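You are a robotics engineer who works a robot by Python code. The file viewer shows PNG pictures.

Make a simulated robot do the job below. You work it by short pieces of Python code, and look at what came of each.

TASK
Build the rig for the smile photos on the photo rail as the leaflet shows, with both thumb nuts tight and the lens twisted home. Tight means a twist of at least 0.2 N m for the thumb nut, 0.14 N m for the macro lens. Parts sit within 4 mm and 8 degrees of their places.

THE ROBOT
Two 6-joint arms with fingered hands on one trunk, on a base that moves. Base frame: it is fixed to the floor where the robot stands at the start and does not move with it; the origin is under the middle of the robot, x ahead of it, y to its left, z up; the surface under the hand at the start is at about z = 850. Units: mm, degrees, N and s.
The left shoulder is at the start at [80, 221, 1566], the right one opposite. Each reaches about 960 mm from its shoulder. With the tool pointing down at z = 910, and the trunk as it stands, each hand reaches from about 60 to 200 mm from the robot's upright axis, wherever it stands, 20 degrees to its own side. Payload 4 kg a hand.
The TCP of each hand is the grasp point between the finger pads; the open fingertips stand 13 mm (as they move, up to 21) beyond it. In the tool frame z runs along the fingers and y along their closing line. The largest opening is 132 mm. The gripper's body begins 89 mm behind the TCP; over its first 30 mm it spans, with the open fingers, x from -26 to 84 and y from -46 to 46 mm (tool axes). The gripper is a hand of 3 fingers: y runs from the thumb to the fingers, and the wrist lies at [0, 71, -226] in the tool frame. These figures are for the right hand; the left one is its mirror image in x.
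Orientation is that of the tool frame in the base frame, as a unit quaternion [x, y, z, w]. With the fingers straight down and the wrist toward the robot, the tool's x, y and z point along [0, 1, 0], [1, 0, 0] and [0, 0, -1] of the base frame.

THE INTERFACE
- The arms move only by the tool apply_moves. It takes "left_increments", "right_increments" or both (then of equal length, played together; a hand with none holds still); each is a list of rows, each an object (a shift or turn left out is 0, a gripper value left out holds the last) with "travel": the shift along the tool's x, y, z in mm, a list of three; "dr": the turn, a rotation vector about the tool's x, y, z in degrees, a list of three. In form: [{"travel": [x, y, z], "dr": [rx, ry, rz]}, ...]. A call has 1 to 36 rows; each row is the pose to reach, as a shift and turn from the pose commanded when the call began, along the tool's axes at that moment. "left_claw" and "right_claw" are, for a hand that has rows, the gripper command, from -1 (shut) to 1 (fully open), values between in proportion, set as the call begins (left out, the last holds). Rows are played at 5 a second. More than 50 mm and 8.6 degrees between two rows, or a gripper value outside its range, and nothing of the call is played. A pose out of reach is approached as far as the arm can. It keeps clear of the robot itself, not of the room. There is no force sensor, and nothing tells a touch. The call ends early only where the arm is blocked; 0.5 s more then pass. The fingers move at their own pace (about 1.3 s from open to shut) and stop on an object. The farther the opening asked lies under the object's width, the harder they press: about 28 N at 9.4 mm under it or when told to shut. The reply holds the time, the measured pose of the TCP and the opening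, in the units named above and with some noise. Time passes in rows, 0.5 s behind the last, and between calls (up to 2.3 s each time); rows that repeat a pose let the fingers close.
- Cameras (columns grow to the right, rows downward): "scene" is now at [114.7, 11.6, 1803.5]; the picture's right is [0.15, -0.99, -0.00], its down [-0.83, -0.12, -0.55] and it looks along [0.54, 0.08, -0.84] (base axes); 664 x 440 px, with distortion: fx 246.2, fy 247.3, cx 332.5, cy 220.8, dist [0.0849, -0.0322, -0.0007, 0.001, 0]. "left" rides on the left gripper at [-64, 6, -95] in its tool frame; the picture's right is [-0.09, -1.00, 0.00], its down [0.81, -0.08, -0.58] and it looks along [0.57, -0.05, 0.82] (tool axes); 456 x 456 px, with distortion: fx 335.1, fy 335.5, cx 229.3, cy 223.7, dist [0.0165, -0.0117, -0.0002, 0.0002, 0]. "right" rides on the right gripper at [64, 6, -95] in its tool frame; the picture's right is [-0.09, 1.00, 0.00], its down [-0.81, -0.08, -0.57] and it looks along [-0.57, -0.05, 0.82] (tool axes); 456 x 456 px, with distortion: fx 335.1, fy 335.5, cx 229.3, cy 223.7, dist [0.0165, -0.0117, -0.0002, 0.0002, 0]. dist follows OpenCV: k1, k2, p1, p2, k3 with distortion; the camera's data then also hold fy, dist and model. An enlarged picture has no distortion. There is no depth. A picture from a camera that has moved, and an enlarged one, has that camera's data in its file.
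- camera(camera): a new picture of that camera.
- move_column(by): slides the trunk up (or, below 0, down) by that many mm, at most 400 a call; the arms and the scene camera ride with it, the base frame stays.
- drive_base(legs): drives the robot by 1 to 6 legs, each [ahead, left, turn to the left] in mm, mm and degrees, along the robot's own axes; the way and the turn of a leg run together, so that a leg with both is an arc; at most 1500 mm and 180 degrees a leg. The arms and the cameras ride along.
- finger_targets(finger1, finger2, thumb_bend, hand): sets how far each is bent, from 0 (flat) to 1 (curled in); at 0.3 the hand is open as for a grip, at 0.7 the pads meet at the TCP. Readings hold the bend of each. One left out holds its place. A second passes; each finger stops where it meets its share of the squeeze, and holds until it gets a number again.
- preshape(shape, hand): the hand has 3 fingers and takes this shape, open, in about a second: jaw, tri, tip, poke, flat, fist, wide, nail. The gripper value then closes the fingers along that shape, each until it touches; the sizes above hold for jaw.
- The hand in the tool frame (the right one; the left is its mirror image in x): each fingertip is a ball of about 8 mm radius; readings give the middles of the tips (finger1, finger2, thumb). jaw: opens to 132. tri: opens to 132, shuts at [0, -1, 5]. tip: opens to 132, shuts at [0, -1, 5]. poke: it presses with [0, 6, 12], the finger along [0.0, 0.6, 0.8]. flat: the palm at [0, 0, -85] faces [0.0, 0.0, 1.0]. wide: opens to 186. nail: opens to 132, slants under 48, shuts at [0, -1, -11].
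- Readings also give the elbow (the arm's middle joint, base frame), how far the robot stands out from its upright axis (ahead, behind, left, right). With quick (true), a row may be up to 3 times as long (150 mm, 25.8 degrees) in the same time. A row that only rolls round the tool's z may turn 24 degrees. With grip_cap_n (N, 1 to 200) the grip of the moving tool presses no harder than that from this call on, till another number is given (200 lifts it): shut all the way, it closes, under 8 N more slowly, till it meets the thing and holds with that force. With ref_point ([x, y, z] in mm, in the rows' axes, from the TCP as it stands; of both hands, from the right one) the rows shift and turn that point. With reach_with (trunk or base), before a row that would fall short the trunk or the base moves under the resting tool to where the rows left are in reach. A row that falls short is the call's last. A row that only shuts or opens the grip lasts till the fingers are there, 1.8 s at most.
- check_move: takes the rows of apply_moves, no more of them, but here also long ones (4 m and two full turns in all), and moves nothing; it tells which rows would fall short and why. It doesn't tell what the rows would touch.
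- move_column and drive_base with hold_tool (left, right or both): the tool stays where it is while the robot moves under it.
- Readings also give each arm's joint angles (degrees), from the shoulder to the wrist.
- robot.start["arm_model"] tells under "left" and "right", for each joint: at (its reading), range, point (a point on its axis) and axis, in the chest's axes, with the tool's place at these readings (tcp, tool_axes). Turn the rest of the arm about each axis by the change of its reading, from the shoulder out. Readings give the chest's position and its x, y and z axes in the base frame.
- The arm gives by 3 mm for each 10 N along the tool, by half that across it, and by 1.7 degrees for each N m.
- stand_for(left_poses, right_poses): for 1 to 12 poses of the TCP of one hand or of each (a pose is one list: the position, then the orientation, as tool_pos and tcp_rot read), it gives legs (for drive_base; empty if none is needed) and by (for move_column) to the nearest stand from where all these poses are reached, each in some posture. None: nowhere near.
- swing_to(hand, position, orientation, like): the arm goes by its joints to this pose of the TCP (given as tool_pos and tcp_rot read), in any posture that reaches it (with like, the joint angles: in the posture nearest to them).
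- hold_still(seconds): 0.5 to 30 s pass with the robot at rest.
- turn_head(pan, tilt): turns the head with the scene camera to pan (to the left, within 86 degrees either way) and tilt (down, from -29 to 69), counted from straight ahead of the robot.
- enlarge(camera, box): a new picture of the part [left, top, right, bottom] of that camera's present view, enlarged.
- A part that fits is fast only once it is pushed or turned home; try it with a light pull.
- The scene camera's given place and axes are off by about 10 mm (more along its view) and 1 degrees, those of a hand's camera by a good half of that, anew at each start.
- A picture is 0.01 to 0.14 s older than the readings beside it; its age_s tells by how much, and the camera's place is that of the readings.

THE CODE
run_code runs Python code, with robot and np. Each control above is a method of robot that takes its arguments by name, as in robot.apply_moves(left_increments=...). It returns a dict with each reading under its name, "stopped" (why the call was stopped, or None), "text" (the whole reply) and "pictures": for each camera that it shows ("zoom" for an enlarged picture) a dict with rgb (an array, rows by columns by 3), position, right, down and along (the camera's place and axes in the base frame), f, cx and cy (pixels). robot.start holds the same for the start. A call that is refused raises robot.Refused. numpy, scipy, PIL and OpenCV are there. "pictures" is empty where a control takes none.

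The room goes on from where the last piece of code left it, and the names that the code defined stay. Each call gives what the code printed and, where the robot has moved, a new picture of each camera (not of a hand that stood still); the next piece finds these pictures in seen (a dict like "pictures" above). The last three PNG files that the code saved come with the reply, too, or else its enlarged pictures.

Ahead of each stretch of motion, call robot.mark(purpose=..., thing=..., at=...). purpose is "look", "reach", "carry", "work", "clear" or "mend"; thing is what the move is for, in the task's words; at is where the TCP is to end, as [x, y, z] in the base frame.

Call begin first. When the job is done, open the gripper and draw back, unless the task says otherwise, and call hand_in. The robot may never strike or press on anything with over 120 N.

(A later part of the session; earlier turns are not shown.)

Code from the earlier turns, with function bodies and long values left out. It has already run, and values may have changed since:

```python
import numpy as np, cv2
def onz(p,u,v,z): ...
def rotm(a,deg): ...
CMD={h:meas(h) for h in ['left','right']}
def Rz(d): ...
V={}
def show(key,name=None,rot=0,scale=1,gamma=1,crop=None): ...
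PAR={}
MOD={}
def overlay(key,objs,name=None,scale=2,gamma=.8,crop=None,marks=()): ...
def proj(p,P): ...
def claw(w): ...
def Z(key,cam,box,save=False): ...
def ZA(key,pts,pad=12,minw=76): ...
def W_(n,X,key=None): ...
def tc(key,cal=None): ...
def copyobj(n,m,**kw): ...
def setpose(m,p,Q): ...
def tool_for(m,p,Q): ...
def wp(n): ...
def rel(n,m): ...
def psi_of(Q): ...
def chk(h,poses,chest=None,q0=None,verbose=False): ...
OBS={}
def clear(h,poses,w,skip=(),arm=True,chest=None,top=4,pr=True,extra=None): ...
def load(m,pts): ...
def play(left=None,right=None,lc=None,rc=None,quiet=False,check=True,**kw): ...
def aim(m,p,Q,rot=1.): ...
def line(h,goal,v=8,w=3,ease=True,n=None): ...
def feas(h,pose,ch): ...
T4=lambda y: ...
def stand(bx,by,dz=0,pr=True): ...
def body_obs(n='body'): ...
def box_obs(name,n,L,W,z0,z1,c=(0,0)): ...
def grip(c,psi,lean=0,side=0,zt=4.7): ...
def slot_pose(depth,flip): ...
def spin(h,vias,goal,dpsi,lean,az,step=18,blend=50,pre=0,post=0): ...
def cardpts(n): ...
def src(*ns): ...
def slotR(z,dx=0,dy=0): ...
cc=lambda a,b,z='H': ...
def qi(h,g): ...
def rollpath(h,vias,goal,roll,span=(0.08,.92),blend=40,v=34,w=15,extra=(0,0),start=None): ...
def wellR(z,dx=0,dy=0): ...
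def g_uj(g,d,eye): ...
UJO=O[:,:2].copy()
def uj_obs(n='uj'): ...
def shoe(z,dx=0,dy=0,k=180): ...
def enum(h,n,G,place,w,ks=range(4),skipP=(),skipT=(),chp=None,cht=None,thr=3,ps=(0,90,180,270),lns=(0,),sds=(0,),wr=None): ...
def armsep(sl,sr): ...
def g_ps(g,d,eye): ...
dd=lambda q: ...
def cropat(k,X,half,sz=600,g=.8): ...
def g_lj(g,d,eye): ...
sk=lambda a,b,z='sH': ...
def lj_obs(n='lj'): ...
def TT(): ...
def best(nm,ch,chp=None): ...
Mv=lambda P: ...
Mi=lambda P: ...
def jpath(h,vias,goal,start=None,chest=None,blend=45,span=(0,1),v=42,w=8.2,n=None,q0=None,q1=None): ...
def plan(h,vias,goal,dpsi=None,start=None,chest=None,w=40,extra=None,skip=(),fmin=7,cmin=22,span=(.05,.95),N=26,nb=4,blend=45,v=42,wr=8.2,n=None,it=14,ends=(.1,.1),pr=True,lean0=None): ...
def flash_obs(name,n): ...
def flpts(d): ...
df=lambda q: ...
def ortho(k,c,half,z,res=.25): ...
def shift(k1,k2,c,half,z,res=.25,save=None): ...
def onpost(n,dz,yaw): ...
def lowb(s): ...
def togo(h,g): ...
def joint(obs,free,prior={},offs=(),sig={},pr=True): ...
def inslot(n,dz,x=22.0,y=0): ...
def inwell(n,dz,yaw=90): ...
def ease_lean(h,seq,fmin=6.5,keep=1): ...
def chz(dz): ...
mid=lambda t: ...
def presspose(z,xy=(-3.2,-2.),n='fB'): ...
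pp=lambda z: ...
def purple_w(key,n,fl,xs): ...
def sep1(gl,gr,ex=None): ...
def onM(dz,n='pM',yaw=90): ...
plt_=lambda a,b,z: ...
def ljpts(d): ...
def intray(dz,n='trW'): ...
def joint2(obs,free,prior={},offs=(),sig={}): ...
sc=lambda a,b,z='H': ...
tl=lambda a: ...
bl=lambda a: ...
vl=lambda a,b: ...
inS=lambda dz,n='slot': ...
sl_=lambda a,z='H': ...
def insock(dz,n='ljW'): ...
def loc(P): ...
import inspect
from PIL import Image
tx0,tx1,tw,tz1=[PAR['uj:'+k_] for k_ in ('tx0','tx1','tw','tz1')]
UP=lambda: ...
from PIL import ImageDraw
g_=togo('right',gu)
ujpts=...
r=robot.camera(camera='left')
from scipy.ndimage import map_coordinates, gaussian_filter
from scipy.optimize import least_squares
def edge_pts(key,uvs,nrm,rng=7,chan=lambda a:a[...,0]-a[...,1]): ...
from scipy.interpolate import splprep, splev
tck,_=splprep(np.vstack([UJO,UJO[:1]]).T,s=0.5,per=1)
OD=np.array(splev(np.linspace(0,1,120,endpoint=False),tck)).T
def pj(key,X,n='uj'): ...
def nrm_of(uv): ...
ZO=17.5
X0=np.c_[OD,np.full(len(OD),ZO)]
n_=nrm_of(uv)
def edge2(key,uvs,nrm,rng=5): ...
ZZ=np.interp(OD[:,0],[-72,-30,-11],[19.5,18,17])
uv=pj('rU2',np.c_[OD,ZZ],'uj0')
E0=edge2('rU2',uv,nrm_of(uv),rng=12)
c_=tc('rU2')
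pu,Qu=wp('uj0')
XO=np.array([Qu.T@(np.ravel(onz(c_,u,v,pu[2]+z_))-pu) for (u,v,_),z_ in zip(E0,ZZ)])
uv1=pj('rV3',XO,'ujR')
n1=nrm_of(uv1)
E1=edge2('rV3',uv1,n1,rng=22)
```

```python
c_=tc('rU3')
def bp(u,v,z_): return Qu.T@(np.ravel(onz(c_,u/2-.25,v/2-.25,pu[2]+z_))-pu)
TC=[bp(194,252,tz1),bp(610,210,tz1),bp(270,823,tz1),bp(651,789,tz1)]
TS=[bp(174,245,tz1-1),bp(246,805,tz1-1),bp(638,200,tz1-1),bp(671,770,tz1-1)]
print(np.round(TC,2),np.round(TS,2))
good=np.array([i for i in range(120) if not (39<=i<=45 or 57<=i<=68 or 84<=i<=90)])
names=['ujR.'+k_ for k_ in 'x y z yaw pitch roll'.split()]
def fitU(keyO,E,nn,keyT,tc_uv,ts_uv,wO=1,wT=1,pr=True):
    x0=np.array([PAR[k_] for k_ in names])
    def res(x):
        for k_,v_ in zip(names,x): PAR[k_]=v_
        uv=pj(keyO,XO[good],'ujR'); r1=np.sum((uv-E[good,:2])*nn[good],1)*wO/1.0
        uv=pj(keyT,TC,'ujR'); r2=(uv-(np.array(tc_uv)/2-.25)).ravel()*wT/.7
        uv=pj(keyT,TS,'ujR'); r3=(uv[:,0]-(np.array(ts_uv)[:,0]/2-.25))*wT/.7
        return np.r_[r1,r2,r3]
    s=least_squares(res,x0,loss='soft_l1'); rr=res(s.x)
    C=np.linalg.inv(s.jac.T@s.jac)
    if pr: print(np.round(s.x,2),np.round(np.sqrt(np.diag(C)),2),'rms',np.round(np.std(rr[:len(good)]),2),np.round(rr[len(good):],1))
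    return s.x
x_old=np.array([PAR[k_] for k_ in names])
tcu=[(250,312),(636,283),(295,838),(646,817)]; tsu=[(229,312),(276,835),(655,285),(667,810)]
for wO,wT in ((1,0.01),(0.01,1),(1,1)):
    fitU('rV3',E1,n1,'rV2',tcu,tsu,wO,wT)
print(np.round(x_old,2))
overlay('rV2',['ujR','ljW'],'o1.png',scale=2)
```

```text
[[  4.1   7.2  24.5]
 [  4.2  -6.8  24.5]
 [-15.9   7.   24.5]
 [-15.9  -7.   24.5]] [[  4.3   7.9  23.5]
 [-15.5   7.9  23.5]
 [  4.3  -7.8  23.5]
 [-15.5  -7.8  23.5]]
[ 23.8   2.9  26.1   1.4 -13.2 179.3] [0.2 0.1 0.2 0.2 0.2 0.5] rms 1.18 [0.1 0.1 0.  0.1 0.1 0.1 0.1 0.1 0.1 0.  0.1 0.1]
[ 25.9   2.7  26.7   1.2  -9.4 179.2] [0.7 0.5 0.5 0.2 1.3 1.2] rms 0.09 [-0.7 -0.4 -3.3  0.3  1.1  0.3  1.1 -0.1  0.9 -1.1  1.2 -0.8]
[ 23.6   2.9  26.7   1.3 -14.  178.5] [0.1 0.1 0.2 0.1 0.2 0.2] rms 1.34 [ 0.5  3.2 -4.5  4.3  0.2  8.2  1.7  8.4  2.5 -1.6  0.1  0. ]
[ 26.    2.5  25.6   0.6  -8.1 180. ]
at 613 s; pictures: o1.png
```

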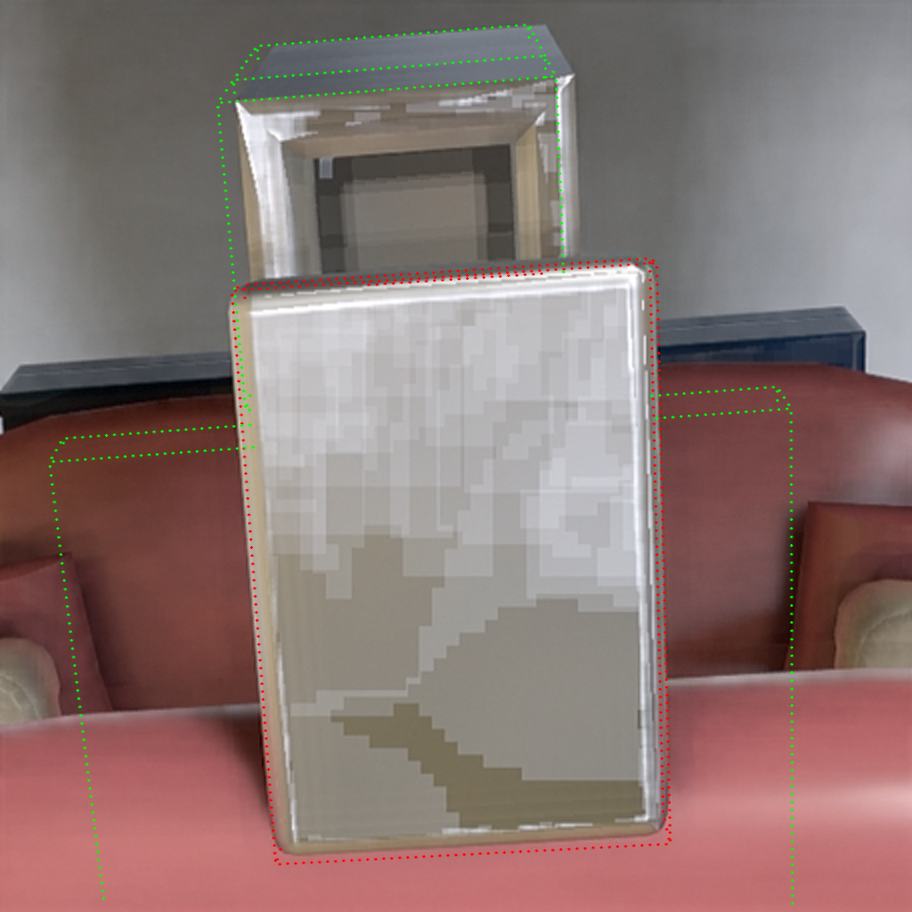

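```python
for k_,v_ in zip(names,[23.7,2.9,26.5,1.3,-13.7,179.0]): PAR[k_]=v_
# keep tab far edge where it is seen
joint([('ujR','rV2',2,[(tuple(TC[0]),250,312),(tuple(TC[1]),636,283)])],['ujR.x','ujR.y'])
copyobj('ljW','ljV')
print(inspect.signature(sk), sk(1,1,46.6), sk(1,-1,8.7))
joint([('ljV','rV2',2,[(tuple(sk(1,1,46.6)),236,100),(tuple(sk(1,-1,46.6)),574,74),(tuple(sk(1,1,8.7)),274,46),(tuple(sk(1,-1,8.7)),545,25)])],['ljV.x','ljV.y','ljV.yaw'])
overlay('rV2',['ujR','ljV'],'o1.png',scale=2)
for dz_ in (3,-13):
    g_=tool_for('ujR',*insock(dz_,'ljV')); print(dz_,np.round(g_[0],1),psi_of(g_[1])); chk('right',[g_]) 
exU=load('ujR',ujpts)
clear('right',[g_],62); clear('right',[g_],88)
```

```text
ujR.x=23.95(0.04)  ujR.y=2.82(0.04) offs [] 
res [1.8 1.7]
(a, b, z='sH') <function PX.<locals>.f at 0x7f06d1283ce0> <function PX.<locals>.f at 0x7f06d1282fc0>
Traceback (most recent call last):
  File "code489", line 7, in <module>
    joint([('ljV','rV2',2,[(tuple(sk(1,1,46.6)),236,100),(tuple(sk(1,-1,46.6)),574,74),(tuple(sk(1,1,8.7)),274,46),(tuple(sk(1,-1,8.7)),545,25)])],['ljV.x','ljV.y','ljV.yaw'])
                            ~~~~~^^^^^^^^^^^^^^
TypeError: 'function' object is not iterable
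at 613 s; pictures: none, as the robot has not moved
```

```python
sx_,sL_,sW_,sH_,sz0_=[PAR['lj:'+k_] for k_ in ('sx','sL','sW','sH','sz0')]
SK=lambda a,b,z:(sx_+a*sL_/2,b*sW_/2,z)
joint([('ljV','rV2',2,[(SK(1,1,sH_),236,100),(SK(1,-1,sH_),574,74),(SK(1,1,sz0_),274,46),(SK(1,-1,sz0_),545,25)])],['ljV.x','ljV.y','ljV.yaw'])
overlay('rV2',['ujR','ljV'],'o1.png',scale=2)
for dz_ in (3,-13):
    g_=tool_for('ujR',*insock(dz_,'ljV')); print(dz_,np.round(g_[0],1),psi_of(g_[1])); chk('right',[g_]) 
exU=load('ujR',ujpts)
clear('right',[g_],62); clear('right',[g_],88)
```

```text
ljV.x=649.51(0.23)  ljV.y=-178.28(0.06)  ljV.yaw=-102.61(0.27) offs [] 
res [0.9 1.1 1.3 1.2]
3 [ 648.9 -189.7 1006.5] 168.6538790207506
right rows 1 min margin 17 at 0 max step 0 elbow 267 minJ4 126 end q [ -15.2  -33.5    0.   125.6  -28.8  -59.3 -155.1]
-13 [ 648.9 -189.7  990.5] 168.6538790207506
right rows 1 min margin 18 at 0 max step 0 elbow 266 minJ4 123 end q [ -15.2  -33.2    0.   122.8  -29.6  -57.1 -153.7]
clear right [('ljaw5', (4.5, 'f0', 0)), ('ljaw6', (14.3, 'f0', 0)), ('ljaw', (16.6, 'f0', 0)), ('ljaw2', (18.8, 'f0', 0))]
clear right [('ljaw5', (13.4, 'f0', 0)), ('ljaw', (21.2, 'f0', 0)), ('ljaw6', (24.6, 'f0', 0)), ('ljaw2', (25.2, 'f0', 0))]
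at 613 s; pictures: o1.png
```

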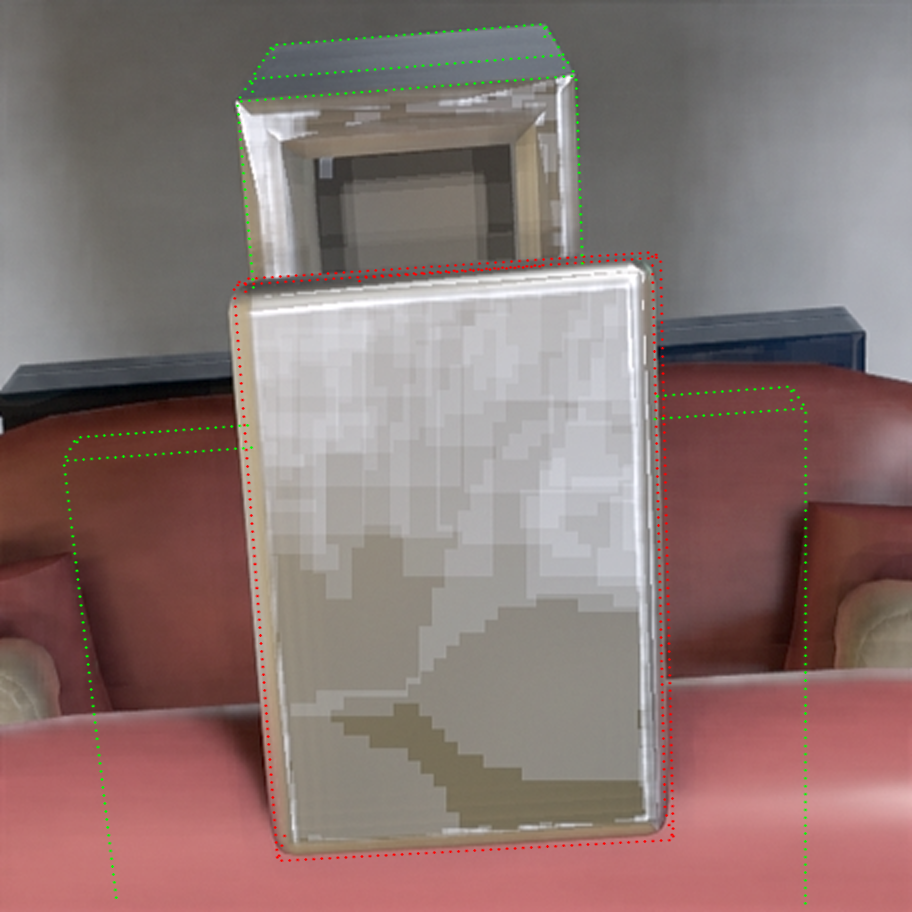

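```python
g_=aim('ujR',*insock(3.5,'ljV'))
print(np.round(g_[0]-CMD['right'][0],1))
robot.mark(purpose='carry',thing='upper jaw',at=[float(x) for x in g_[0]])
r=play(right=line('right',g_,v=6,w=2.2))
Z('rW1','right',[185,70,295,180]); overlay('rW1',['ujR','ljV'],'o1.png',scale=2)
Z('rW2','right',[135,90,355,310]); show('rW2','a2.png',scale=2)
```

```text
[  1.   -1.2 -15.6]
right pos [ 649.1 -190.1 1006. ] err [-2.   1.3  0.6] rot err [0.1, -0.3, 0.12] w 60.4 t 614.4
at 614 s; pictures: scene, right, o1.png, a2.png
```

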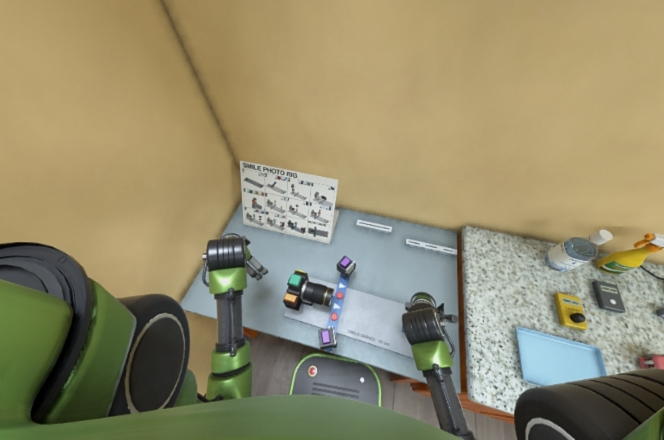

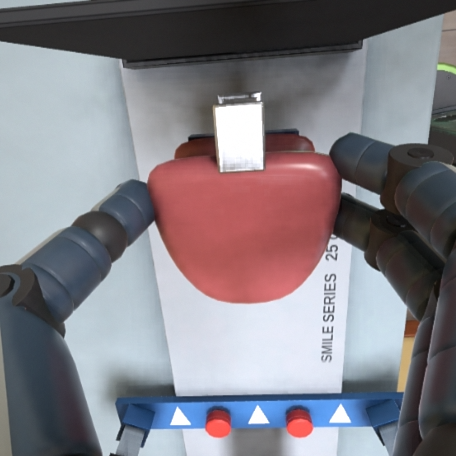

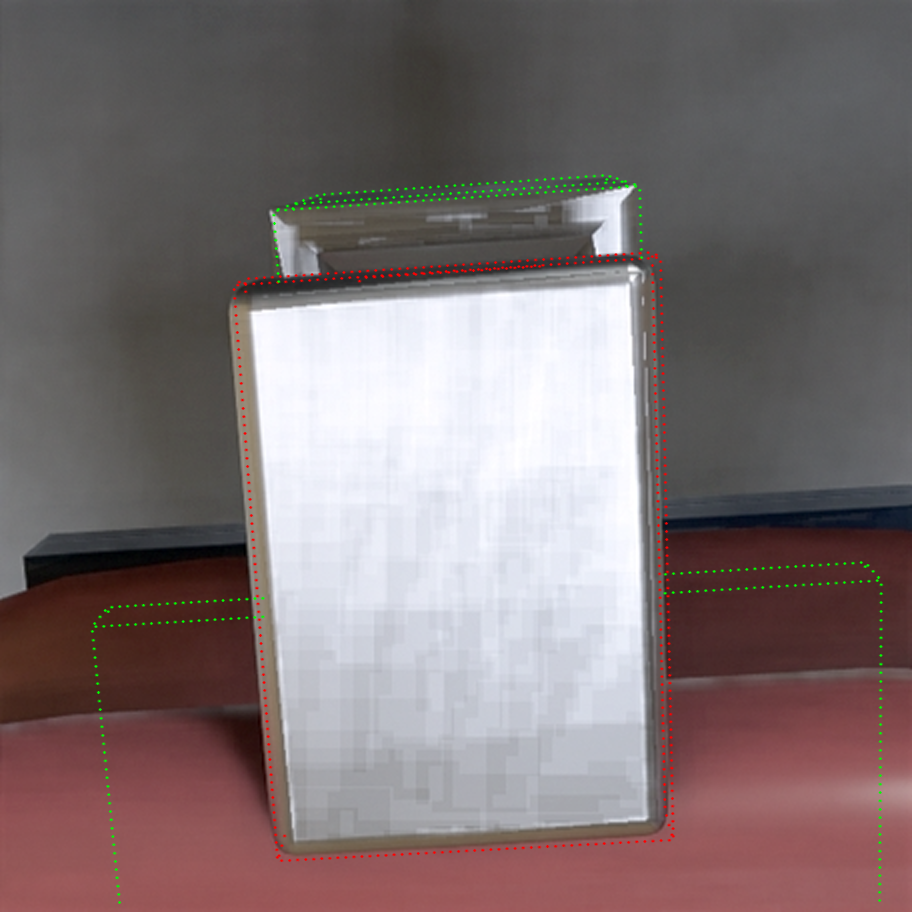

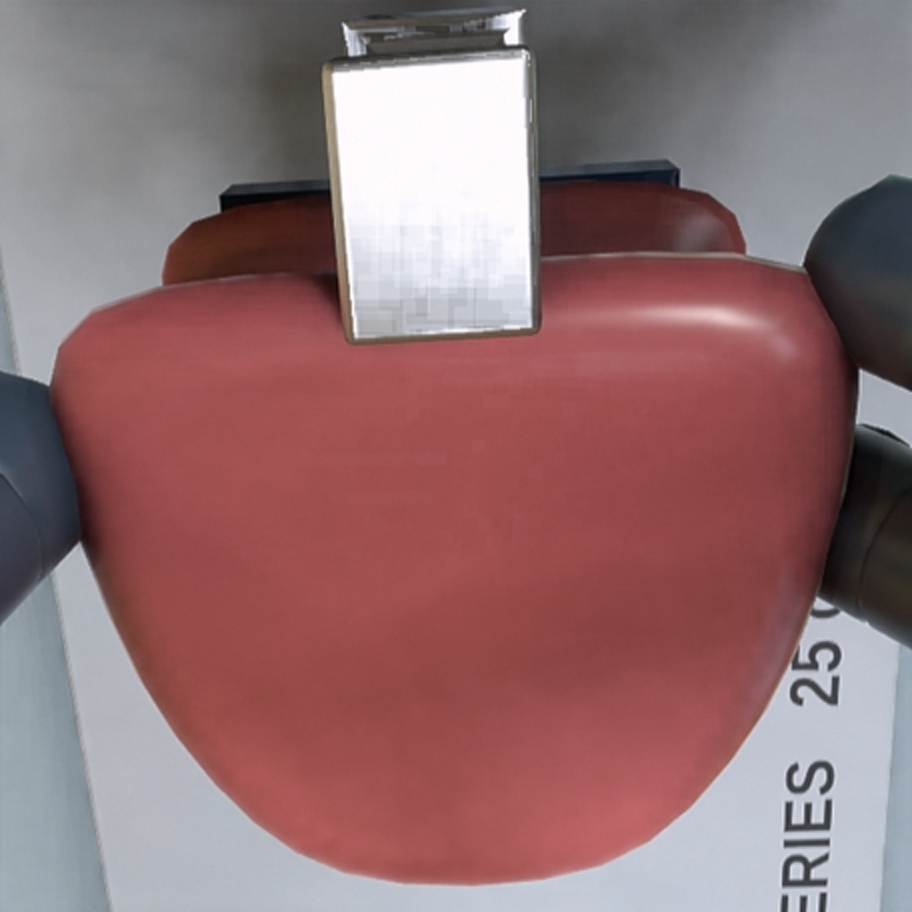

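```python
joint([('ujR','rW1',2,[(tuple(TC[0]),250,311),(tuple(TC[1]),629,283),(tuple(TC[2]),295,838),(tuple(TC[3]),646,817)])],['ujR.x','ujR.y','ujR.yaw'])
joint([('ljV','rW1',2,[(SK(1,1,sH_),270,210),(SK(1,-1,sH_),636,185)])],['ljV.x','ljV.y'])
pT,QT=insock(0,'ljV'); pu_=W_('ujR',[0,0,0],'rW1'); print('peg in socket frame',np.round(QT.T@(pu_-pT),2))
print(rel('ujR','ljV'))
g_=aim('ujR',*insock(3.5,'ljV')); print(np.round(g_[0]-CMD['right'][0],2))
```

```text
ujR.x=24.11(0.03)  ujR.y=2.69(0.03)  ujR.yaw=1.29(0.15) offs [] 
res [2.5 2.2 3.1 3. ]
ljV.x=649.65(0.05)  ljV.y=-178.33(0.05) offs [] 
res [0.1 0.1]
peg in socket frame [0.4 0.3 2.5]
(array([41.3,  0.3, 49.1]), array([-0.1,  0.1,  0.2]))
[-0.1  0.5  0.9]
at 614 s; pictures: none, as the robot has not moved
```

```python
p0,Q0=CMD['right']; sd=np.array([-0.1,0.4,0])
robot.mark(purpose='carry',thing='upper jaw',at=[float(x) for x in p0+sd+[0,0,-16]])
r=play(right=[(p0+sd+[0,0,-d],Q0) for d in (1.5,4,7,10)])
Z('rX1','right',[185,70,295,180]); overlay('rX1',['ujR','ljV'],'o1.png',scale=2)
```

```text
right pos [ 649.8 -189.9  996.4] err [-1.1  1.2  0.9] rot err [0.09, -0.22, 0.27] w 60.4 t 615.5
at 615 s; pictures: scene, right, o1.png
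```

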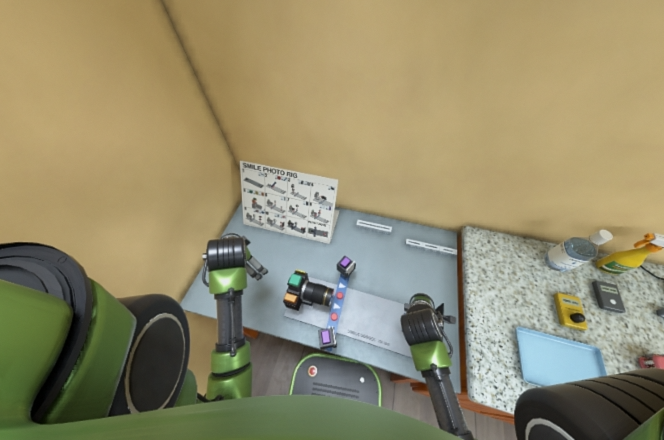

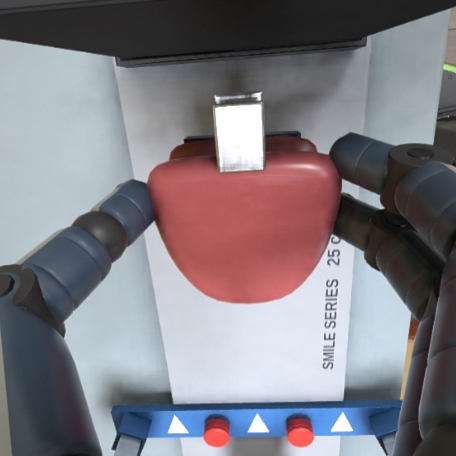

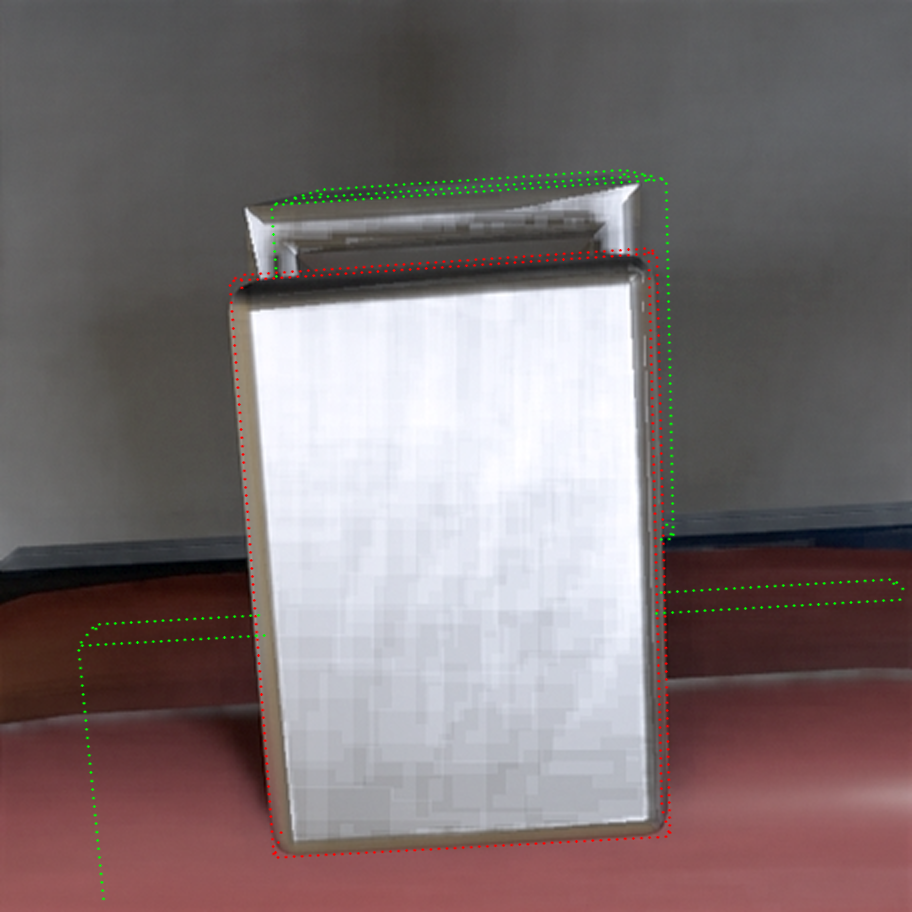

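```python
p0,Q0=CMD['right']
robot.mark(purpose='carry',thing='upper jaw',at=[float(x) for x in p0+[0,0,-7.5]])
r=play(right=[(p0+[0,0,-d],Q0) for d in (2.5,5,7,8)])
Z('rX2','right',[185,70,295,180]); overlay('rX2',['ujR','ljV'],'o1.png',scale=2)
Z('rX3','right',[135,90,355,310]); show('rX3','a2.png',scale=2)
```

```text
right pos [ 648.7 -190.1  992.4] err [-2.3  1.   5. ] rot err [0.06, -0.47, 0.18] w 60.0 t 616.4
at 616 s; pictures: scene, right, o1.png, a2.png
```

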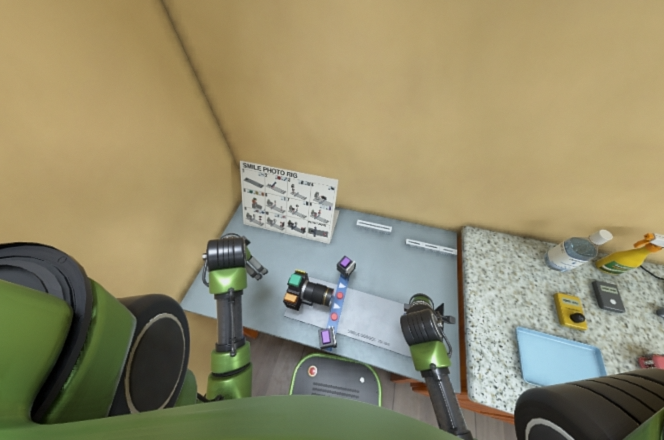

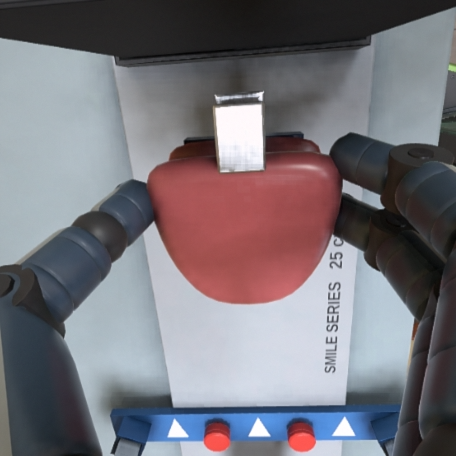

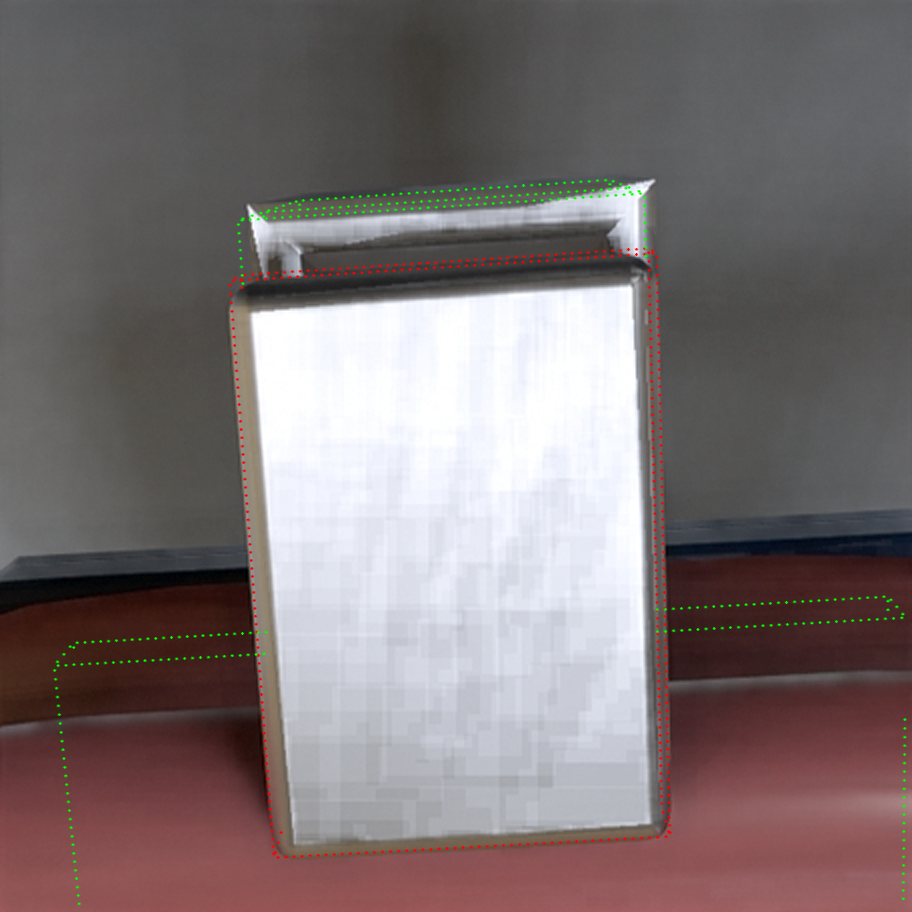

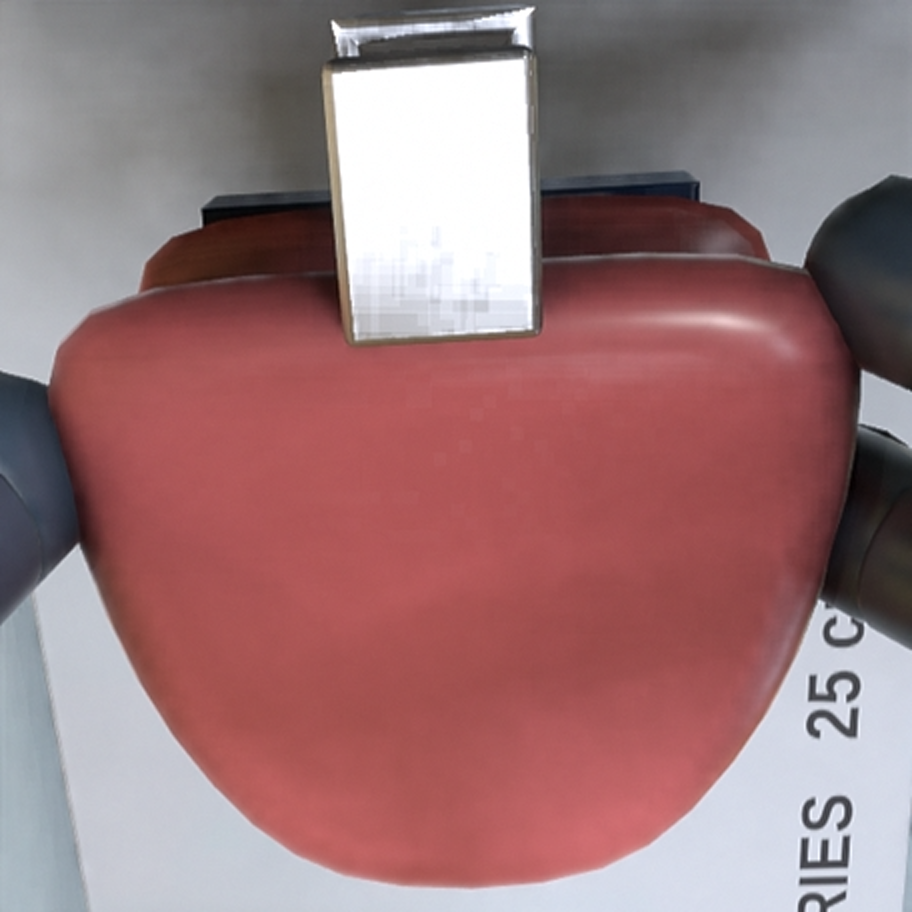

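```python
p0,Q0=CMD['right']
robot.mark(purpose='clear',thing='upper jaw',at=[float(x) for x in p0+[0,0,50]])
r=play(right=[(p0+[0,0,d],Q0) for d in (2.5,4,6,16,34,50)],rc=claw(96))
Z('rY1','right',[185,60,295,170]); show('rY1','a1.png',scale=2)
Z('rY2','right',[135,50,355,270]); show('rY2','a2.png',scale=2)
```

```text
right pos [ 651.  -191.6 1037.4] err [ 0.  -0.6 -0.1] rot err [0.09, -0.25, 0.13] w 95.0 t 618.8
at 619 s; pictures: scene, right, a1.png, a2.png
```

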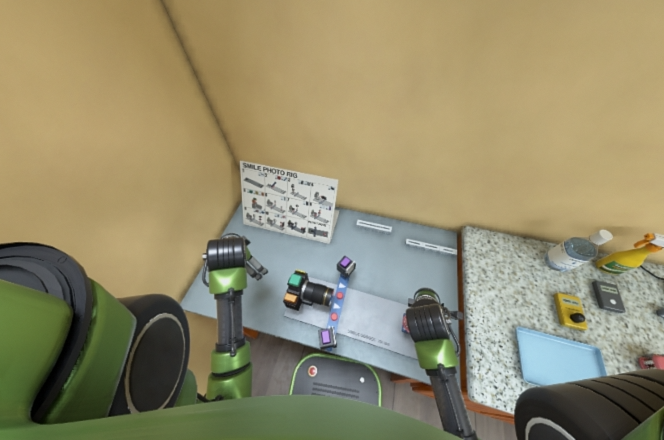

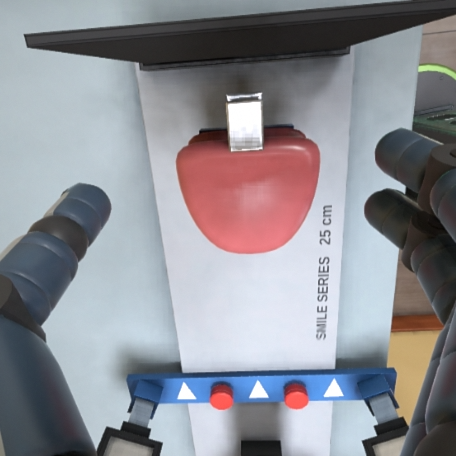

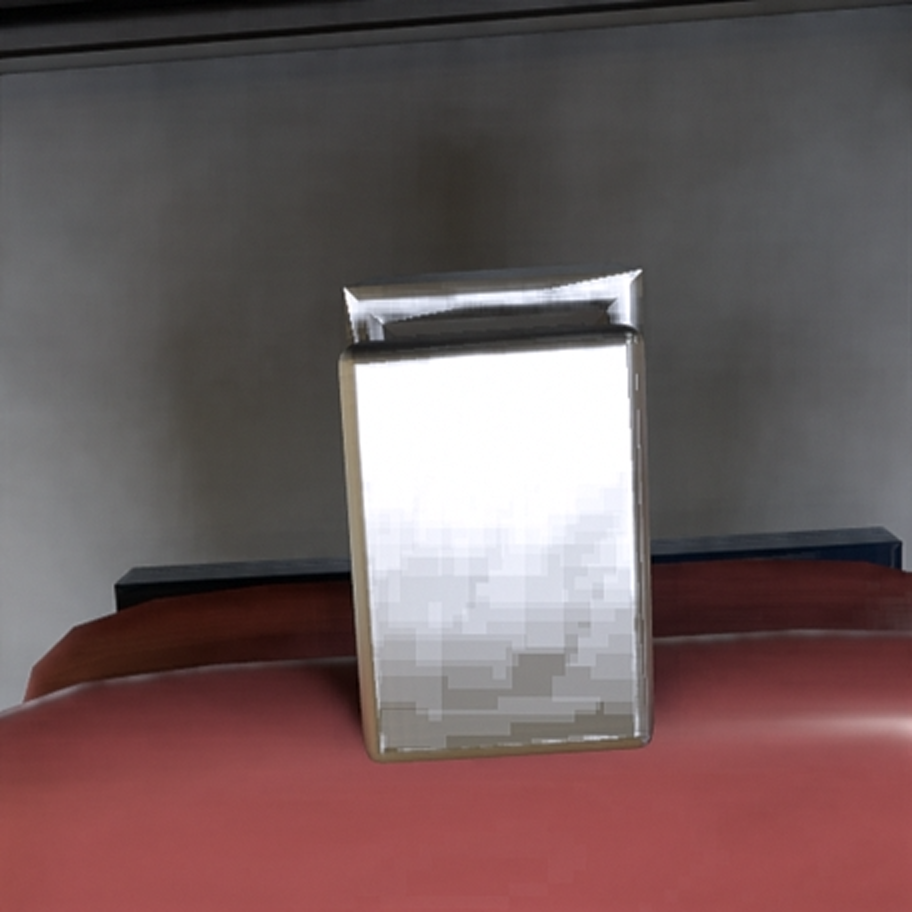

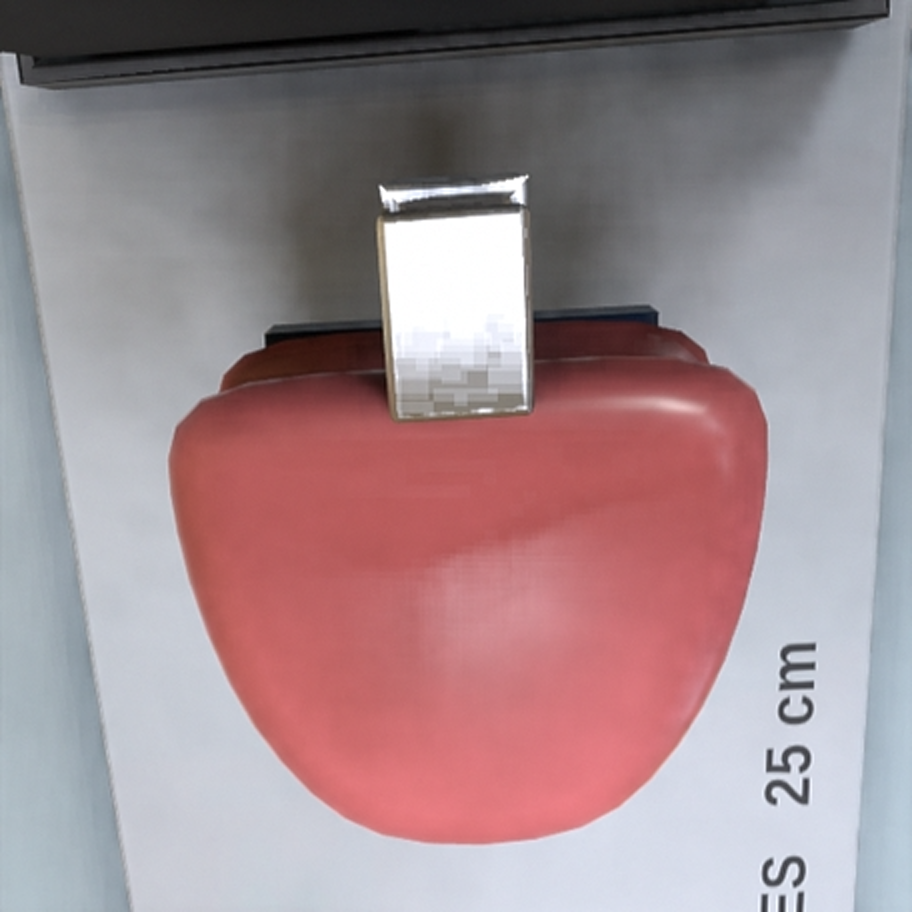

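```python
copyobj('uj0','ujW'); setpose('ujW',*insock(-12,'ljV'))
joint([('ljV','rY1',2,[(SK(1,1,sH_),343,288),(SK(1,-1,sH_),642,269)])],['ljV.x','ljV.y','ljV.z'])
setpose('ujW',*insock(-12,'ljV'))
uvW=pj('rY2',XO,'ujW'); nW=nrm_of(uvW); EW=edge2('rY2',uvW,nW,rng=10)
goodW=np.array([i for i in range(120) if not (48<=i<=74)])
nmW=['ujW.'+k_ for k_ in 'x y z yaw pitch roll'.split()]
def res(x):
    for k_,v_ in zip(nmW,x): PAR[k_]=v_
    uv=pj('rY2',XO[goodW],'ujW'); r1=np.sum((uv-EW[goodW,:2])*nW[goodW],1)
    uv=pj('rY1',TS,'ujW'); r3=(uv[:,0]-(np.array([338,366,646,653])/2-.25))/.5
    uv=pj('rY1',TC[:2],'ujW'); r2=(uv[:,1]-(np.array([364,345])/2-.25))/.7
    return np.r_[r1,r2,r3]
s=least_squares(res,[PAR[k_] for k_ in nmW],loss='soft_l1'); rr=res(s.x); print(np.round(s.x,2),np.std(rr))
pT,QT=insock(0,'ljV'); print('peg end in socket frame',np.round(QT.T@(wp('ujW')[0]-pT),2), rel('ujW','ljV'))
p0,Q0=CMD['right']
gE=(np.array([735.,-350,1105]),Rz(-35)@Q0 if np.shape(Rz(-35))==(3,3) else None)
sE=plan('right',[p0+[5,-5,55]],gE,w=96,cmin=35)
for p_,Q_ in sE: print(np.round(p_),round(psi_of(Q_)))
```

```text
ljV.x=649.86(0.06)  ljV.y=-178.86(0.06)  ljV.z=937.58(1.25) offs [] 
res [0.4 0.4]
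[ 641.  -219.   973.9 -102.7   -0.8    0.1] 1.8493329051669414
peg end in socket frame [  0.2   0.1 -10.3] (array([41.1,  0.1, 36.3]), array([-0.1, -0.8,  0.1]))
right rows 7 min margin 9 at 3 max step 7 elbow 217 minJ4 122 end q [  14.9   -6.4    0.   122.3  -27.7  -82.7 -162.5]
clear right [('backdropW', (36.7, 't0', 0)), ('ljaw7', (71.6, 'f0', 0)), ('ljaw5', (81.2, 'f0', 0))]
[ 655. -196. 1052.] 167
[ 669. -221. 1069.] 160
[ 686. -252. 1078.] 153
[ 702. -283. 1088.] 146
[ 718. -314. 1098.] 139
[ 729. -339. 1104.] 134
[ 735. -350. 1105.] 133
at 619 s; pictures: none, as the robot has not moved
```

```python
p0,Q0=CMD['right']
camT=tc('rY1'); 
print({k_:(np.round(v_,2) if hasattr(v_,'shape') and np.size(v_)<10 else None) for k_,v_ in camT.items()} if isinstance(camT,dict) else type(camT))
cp=np.array([64,6,-95.]); cr,cd,ca=np.array([-.09,1,0]),np.array([-.81,-.08,-.57]),np.array([-.57,-.05,.82])
def where(p,Q,X):
    d=Q.T@(np.array(X)-p)-cp; return np.round([229+335*d@cr/(d@ca),224+335*d@cd/(d@ca)]), np.round(np.degrees(np.arctan2(np.hypot(*(Q@d)[:2]),-(Q@d)[2])))
S_=insock(0,'ljV')[0]
for P_ in ([770,-215,1100],[780,-200,1095],[760,-190,1100],[790,-190,1100]):
  for dpsi_,roll in ((0,0),(-10,0),(0,10),(-10,10),(-10,-10),(0,-10)):
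    Q_=Rz(dpsi_)@Q0@rotm([1,0,0],roll)
    print(P_,dpsi_,roll,where(np.array(P_,float),Q_,S_),end=' '); chk('right',[(np.array(P_,float),Q_)])
```

```text
{'position': array([ 638.9, -229. , 1149.8]), 'right': array([-1. ,  0.3, -0. ]), 'down': array([0.2, 0.9, 0.4]), 'along': array([ 0.1,  0.3, -0.9]), 'f': None, 'cx': None, 'cy': None, 'age_s': None, 'rgb': None, '_Q': array([[-1. ,  0.2,  0.1],
       [ 0.3,  0.9,  0.3],
       [-0. ,  0.4, -0.9]])}
[770, -215, 1100] 0 0 (array([437.,  92.]), np.float64(28.0)) right rows 1 min margin -2 at 0 max step 0 elbow 237 minJ4 126 end q [  -5.6  -11.7    0.   126.4  -19.3  -76.4 -174.2]
[770, -215, 1100] -10 0 (array([429.,  55.]), np.float64(27.0)) right rows 1 min margin 8 at 0 max step 0 elbow 241 minJ4 125 end q [  -7.3   -9.7    0.   124.6  -26.3  -80.7 -164.2]
[770, -215, 1100] 0 10 (array([494.,  99.]), np.float64(25.0)) right rows 1 min margin 1 at 0 max step 0 elbow 233 minJ4 129 end q [  -6.6  -18.6    0.   129.3  -22.   -63.1 -171.2]
[770, -215, 1100] -10 10 (array([488.,  57.]), np.float64(23.0)) right rows 1 min margin 13 at 0 max step 0 elbow 238 minJ4 127 end q [ -10.   -16.1    0.   127.4  -31.6  -69.2 -159.3]
[770, -215, 1100] -10 -10 (array([377.,  54.]), np.float64(30.0)) right rows 1 min margin 5 at 0 max step 0 elbow 256 minJ4 120 end q [  -4.8   -3.4    0.   120.   -22.5  -91.  -167.2]
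[770, -215, 1100] 0 -10 (array([386.,  88.]), np.float64(31.0)) right rows 1 min margin -4 at 0 max step 0 elbow 251 minJ4 122 end q [  -4.4   -5.1    0.   121.7  -17.7  -87.8 -176. ]
[780, -200, 1095] 0 0 (array([457.,  60.]), np.float64(30.0)) right rows 1 min margin 1 at 0 max step 0 elbow 241 minJ4 124 end q [  -8.4  -10.3    0.   124.3  -21.1  -76.6 -171.4]
[780, -200, 1095] -10 0 (array([445.,  18.]), np.float64(29.0)) right rows 1 min margin 10 at 0 max step 0 elbow 245 minJ4 122 end q [ -10.    -8.2    0.   122.3  -27.7  -81.1 -161.7]
[780, -200, 1095] 0 10 (array([522.,  65.]), np.float64(27.0)) right rows 1 min margin 4 at 0 max step 0 elbow 237 minJ4 127 end q [  -9.8  -17.     0.   127.2  -24.5  -63.8 -167.9]
[780, -200, 1095] -10 10 (array([510.,  17.]), np.float64(25.0)) right rows 1 min margin 15 at 0 max step 0 elbow 241 minJ4 125 end q [ -12.9  -14.4    0.   125.2  -33.5  -70.2 -156.6]
[780, -200, 1095] -10 -10 (array([388.,  20.]), np.float64(32.0)) right rows 1 min margin 7 at 0 max step 0 elbow 258 minJ4 118 end q [  -7.3   -2.1    0.   117.8  -23.5  -90.9 -164.8]
[780, -200, 1095] 0 -10 (array([402.,  58.]), np.float64(33.0)) right rows 1 min margin -2 at 0 max step 0 elbow 254 minJ4 120 end q [  -6.9   -3.8    0.   119.5  -18.9  -87.6 -173.5]
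[760, -190, 1100] 0 0 (array([416.,  54.]), np.float64(25.0)) right rows 1 min margin 2 at 0 max step 0 elbow 240 minJ4 128 end q [ -10.7  -13.     0.   127.6  -22.5  -77.9 -169.6]
[760, -190, 1100] -10 0 (array([400.,  20.]), np.float64(24.0)) right rows 1 min margin 12 at 0 max step 0 elbow 242 minJ4 126 end q [ -12.3  -10.9    0.   125.7  -28.9  -82.7 -160.1]
[760, -190, 1100] 0 10 (array([472.,  56.]), np.float64(22.0)) right rows 1 min margin 7 at 0 max step 0 elbow 242 minJ4 130 end q [ -12.6  -19.8    0.   130.3  -26.6  -65.1 -165.4]
[760, -190, 1100] -10 10 (array([457.,  18.]), np.float64(20.0)) right rows 1 min margin 18 at 0 max step 0 elbow 245 minJ4 128 end q [ -15.7  -17.1    0.   128.2  -35.2  -72.  -154.5]
[760, -190, 1100] -10 -10 (array([349.,  23.]), np.float64(27.0)) right rows 1 min margin 8 at 0 max step 0 elbow 251 minJ4 121 end q [  -9.2   -4.7    0.   121.4  -24.3  -92.6 -163.6]
[760, -190, 1100] 0 -10 (array([366.,  53.]), np.float64(28.0)) right rows 1 min margin -0 at 0 max step 0 elbow 248 minJ4 123 end q [  -8.9   -6.4    0.   123.1  -19.8  -89.1 -172.2]
[790, -190, 1100] 0 0 (array([470.,  37.]), np.float64(31.0)) right rows 1 min margin 2 at 0 max step 0 elbow 245 minJ4 123 end q [ -10.1   -8.3    0.   123.3  -22.1  -78.1 -170.3]
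[790, -190, 1100] -10 0 (array([454.,  -8.]), np.float64(30.0)) right rows 1 min margin 11 at 0 max step 0 elbow 248 minJ4 121 end q [ -11.6   -6.3    0.   121.3  -28.5  -82.6 -160.8]
[790, -190, 1100] 0 10 (array([540.,  39.]), np.float64(28.0)) right rows 1 min margin 5 at 0 max step 0 elbow 240 minJ4 126 end q [ -11.7  -15.     0.   126.5  -25.7  -65.7 -166.8]
[790, -190, 1100] -10 10 (array([525., -13.]), np.float64(27.0)) right rows 1 min margin 16 at 0 max step 0 elbow 243 minJ4 124 end q [ -14.5  -12.4    0.   124.3  -34.4  -72.  -155.9]
[790, -190, 1100] -10 -10 (array([393.,  -4.]), np.float64(33.0)) right rows 1 min margin 8 at 0 max step 0 elbow 263 minJ4 117 end q [  -8.8   -0.3    0.   116.6  -24.2  -92.1 -163.8]
[790, -190, 1100] 0 -10 (array([410.,  37.]), np.float64(34.0)) right rows 1 min margin -0 at 0 max step 0 elbow 259 minJ4 118 end q [  -8.5   -1.9    0.   118.4  -19.6  -88.8 -172.4]
at 619 s; pictures: none, as the robot has not moved
```

```python
gE=(np.array([785.,-232,1100]),Rz(-14)@Q0@rotm([1,0,0],-14))
print(where(*gE,S_))
copy_=None
OBS['ujawW']=('b',W_('ujW',[-33,0,12]),np.array([40,35,13.]),wp('ujW')[1])
sE=plan('right',[p0+[10,0,45]],gE,w=96,cmin=35,fmin=8)
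for p_,Q_ in sE: print(np.round(p_),round(psi_of(Q_)))
m_=clear('right',sE,96); clear('right',[gE],96)
if m_>25:
    robot.mark(purpose='clear',thing='upper jaw',at=[float(x) for x in gE[0]])
    r=play(right=sE)
    ZA('rZ1',[W_('ujW',[x_,y_,z_]) for x_ in (-20,10) for y_ in (-12,12) for z_ in (-5,26)]); show('rZ1','a1.png',scale=2)
    ZA('rZ2',[W_('ujW',[x_,y_,z_]) for x_ in (-75,10) for y_ in (-36,36) for z_ in (-45,26)]); show('rZ2','a2.png',scale=2)
```

```text
(array([381.,  52.]), np.float64(34.0))
right rows 6 min margin 5 at 5 max step 9 elbow 237 minJ4 114 end q [  -1.2    1.8    0.   114.5  -21.8  -94.8 -166.7]
clear right [('ujawW', (50.1, 'f0', 0)), ('backdropW', (54.1, 'f0', 0)), ('ljaw7', (72.0, 'f0', 0))]
[ 661. -193. 1048.] 168
[ 694. -197. 1061.] 162
[ 727. -205. 1074.] 158
[ 759. -211. 1083.] 151
[ 775. -227. 1097.] 151
[ 785. -232. 1100.] 151
clear right [('ujawW', (34.8, 'f0', 0)), ('backdropW', (38.3, 'f0', 0)), ('ljaw5', (62.3, 'f0', 0)), ('ljaw7', (63.6, 'f0', 0))]
clear right [('backdropW', (88.9, 'f0', 0)), ('ujawW', (112.8, 'f0', 0)), ('ljaw5', (138.3, 'f0', 0)), ('ljaw7', (141.3, 'f0', 0))]
right pos [ 786.1 -232.  1100.1] err [1.1 0.  0.1] rot err [-0.31, 0.01, -0.23] w 95.0 t 620.5
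at 620 s; pictures: scene, right, a1.png, a2.png
```

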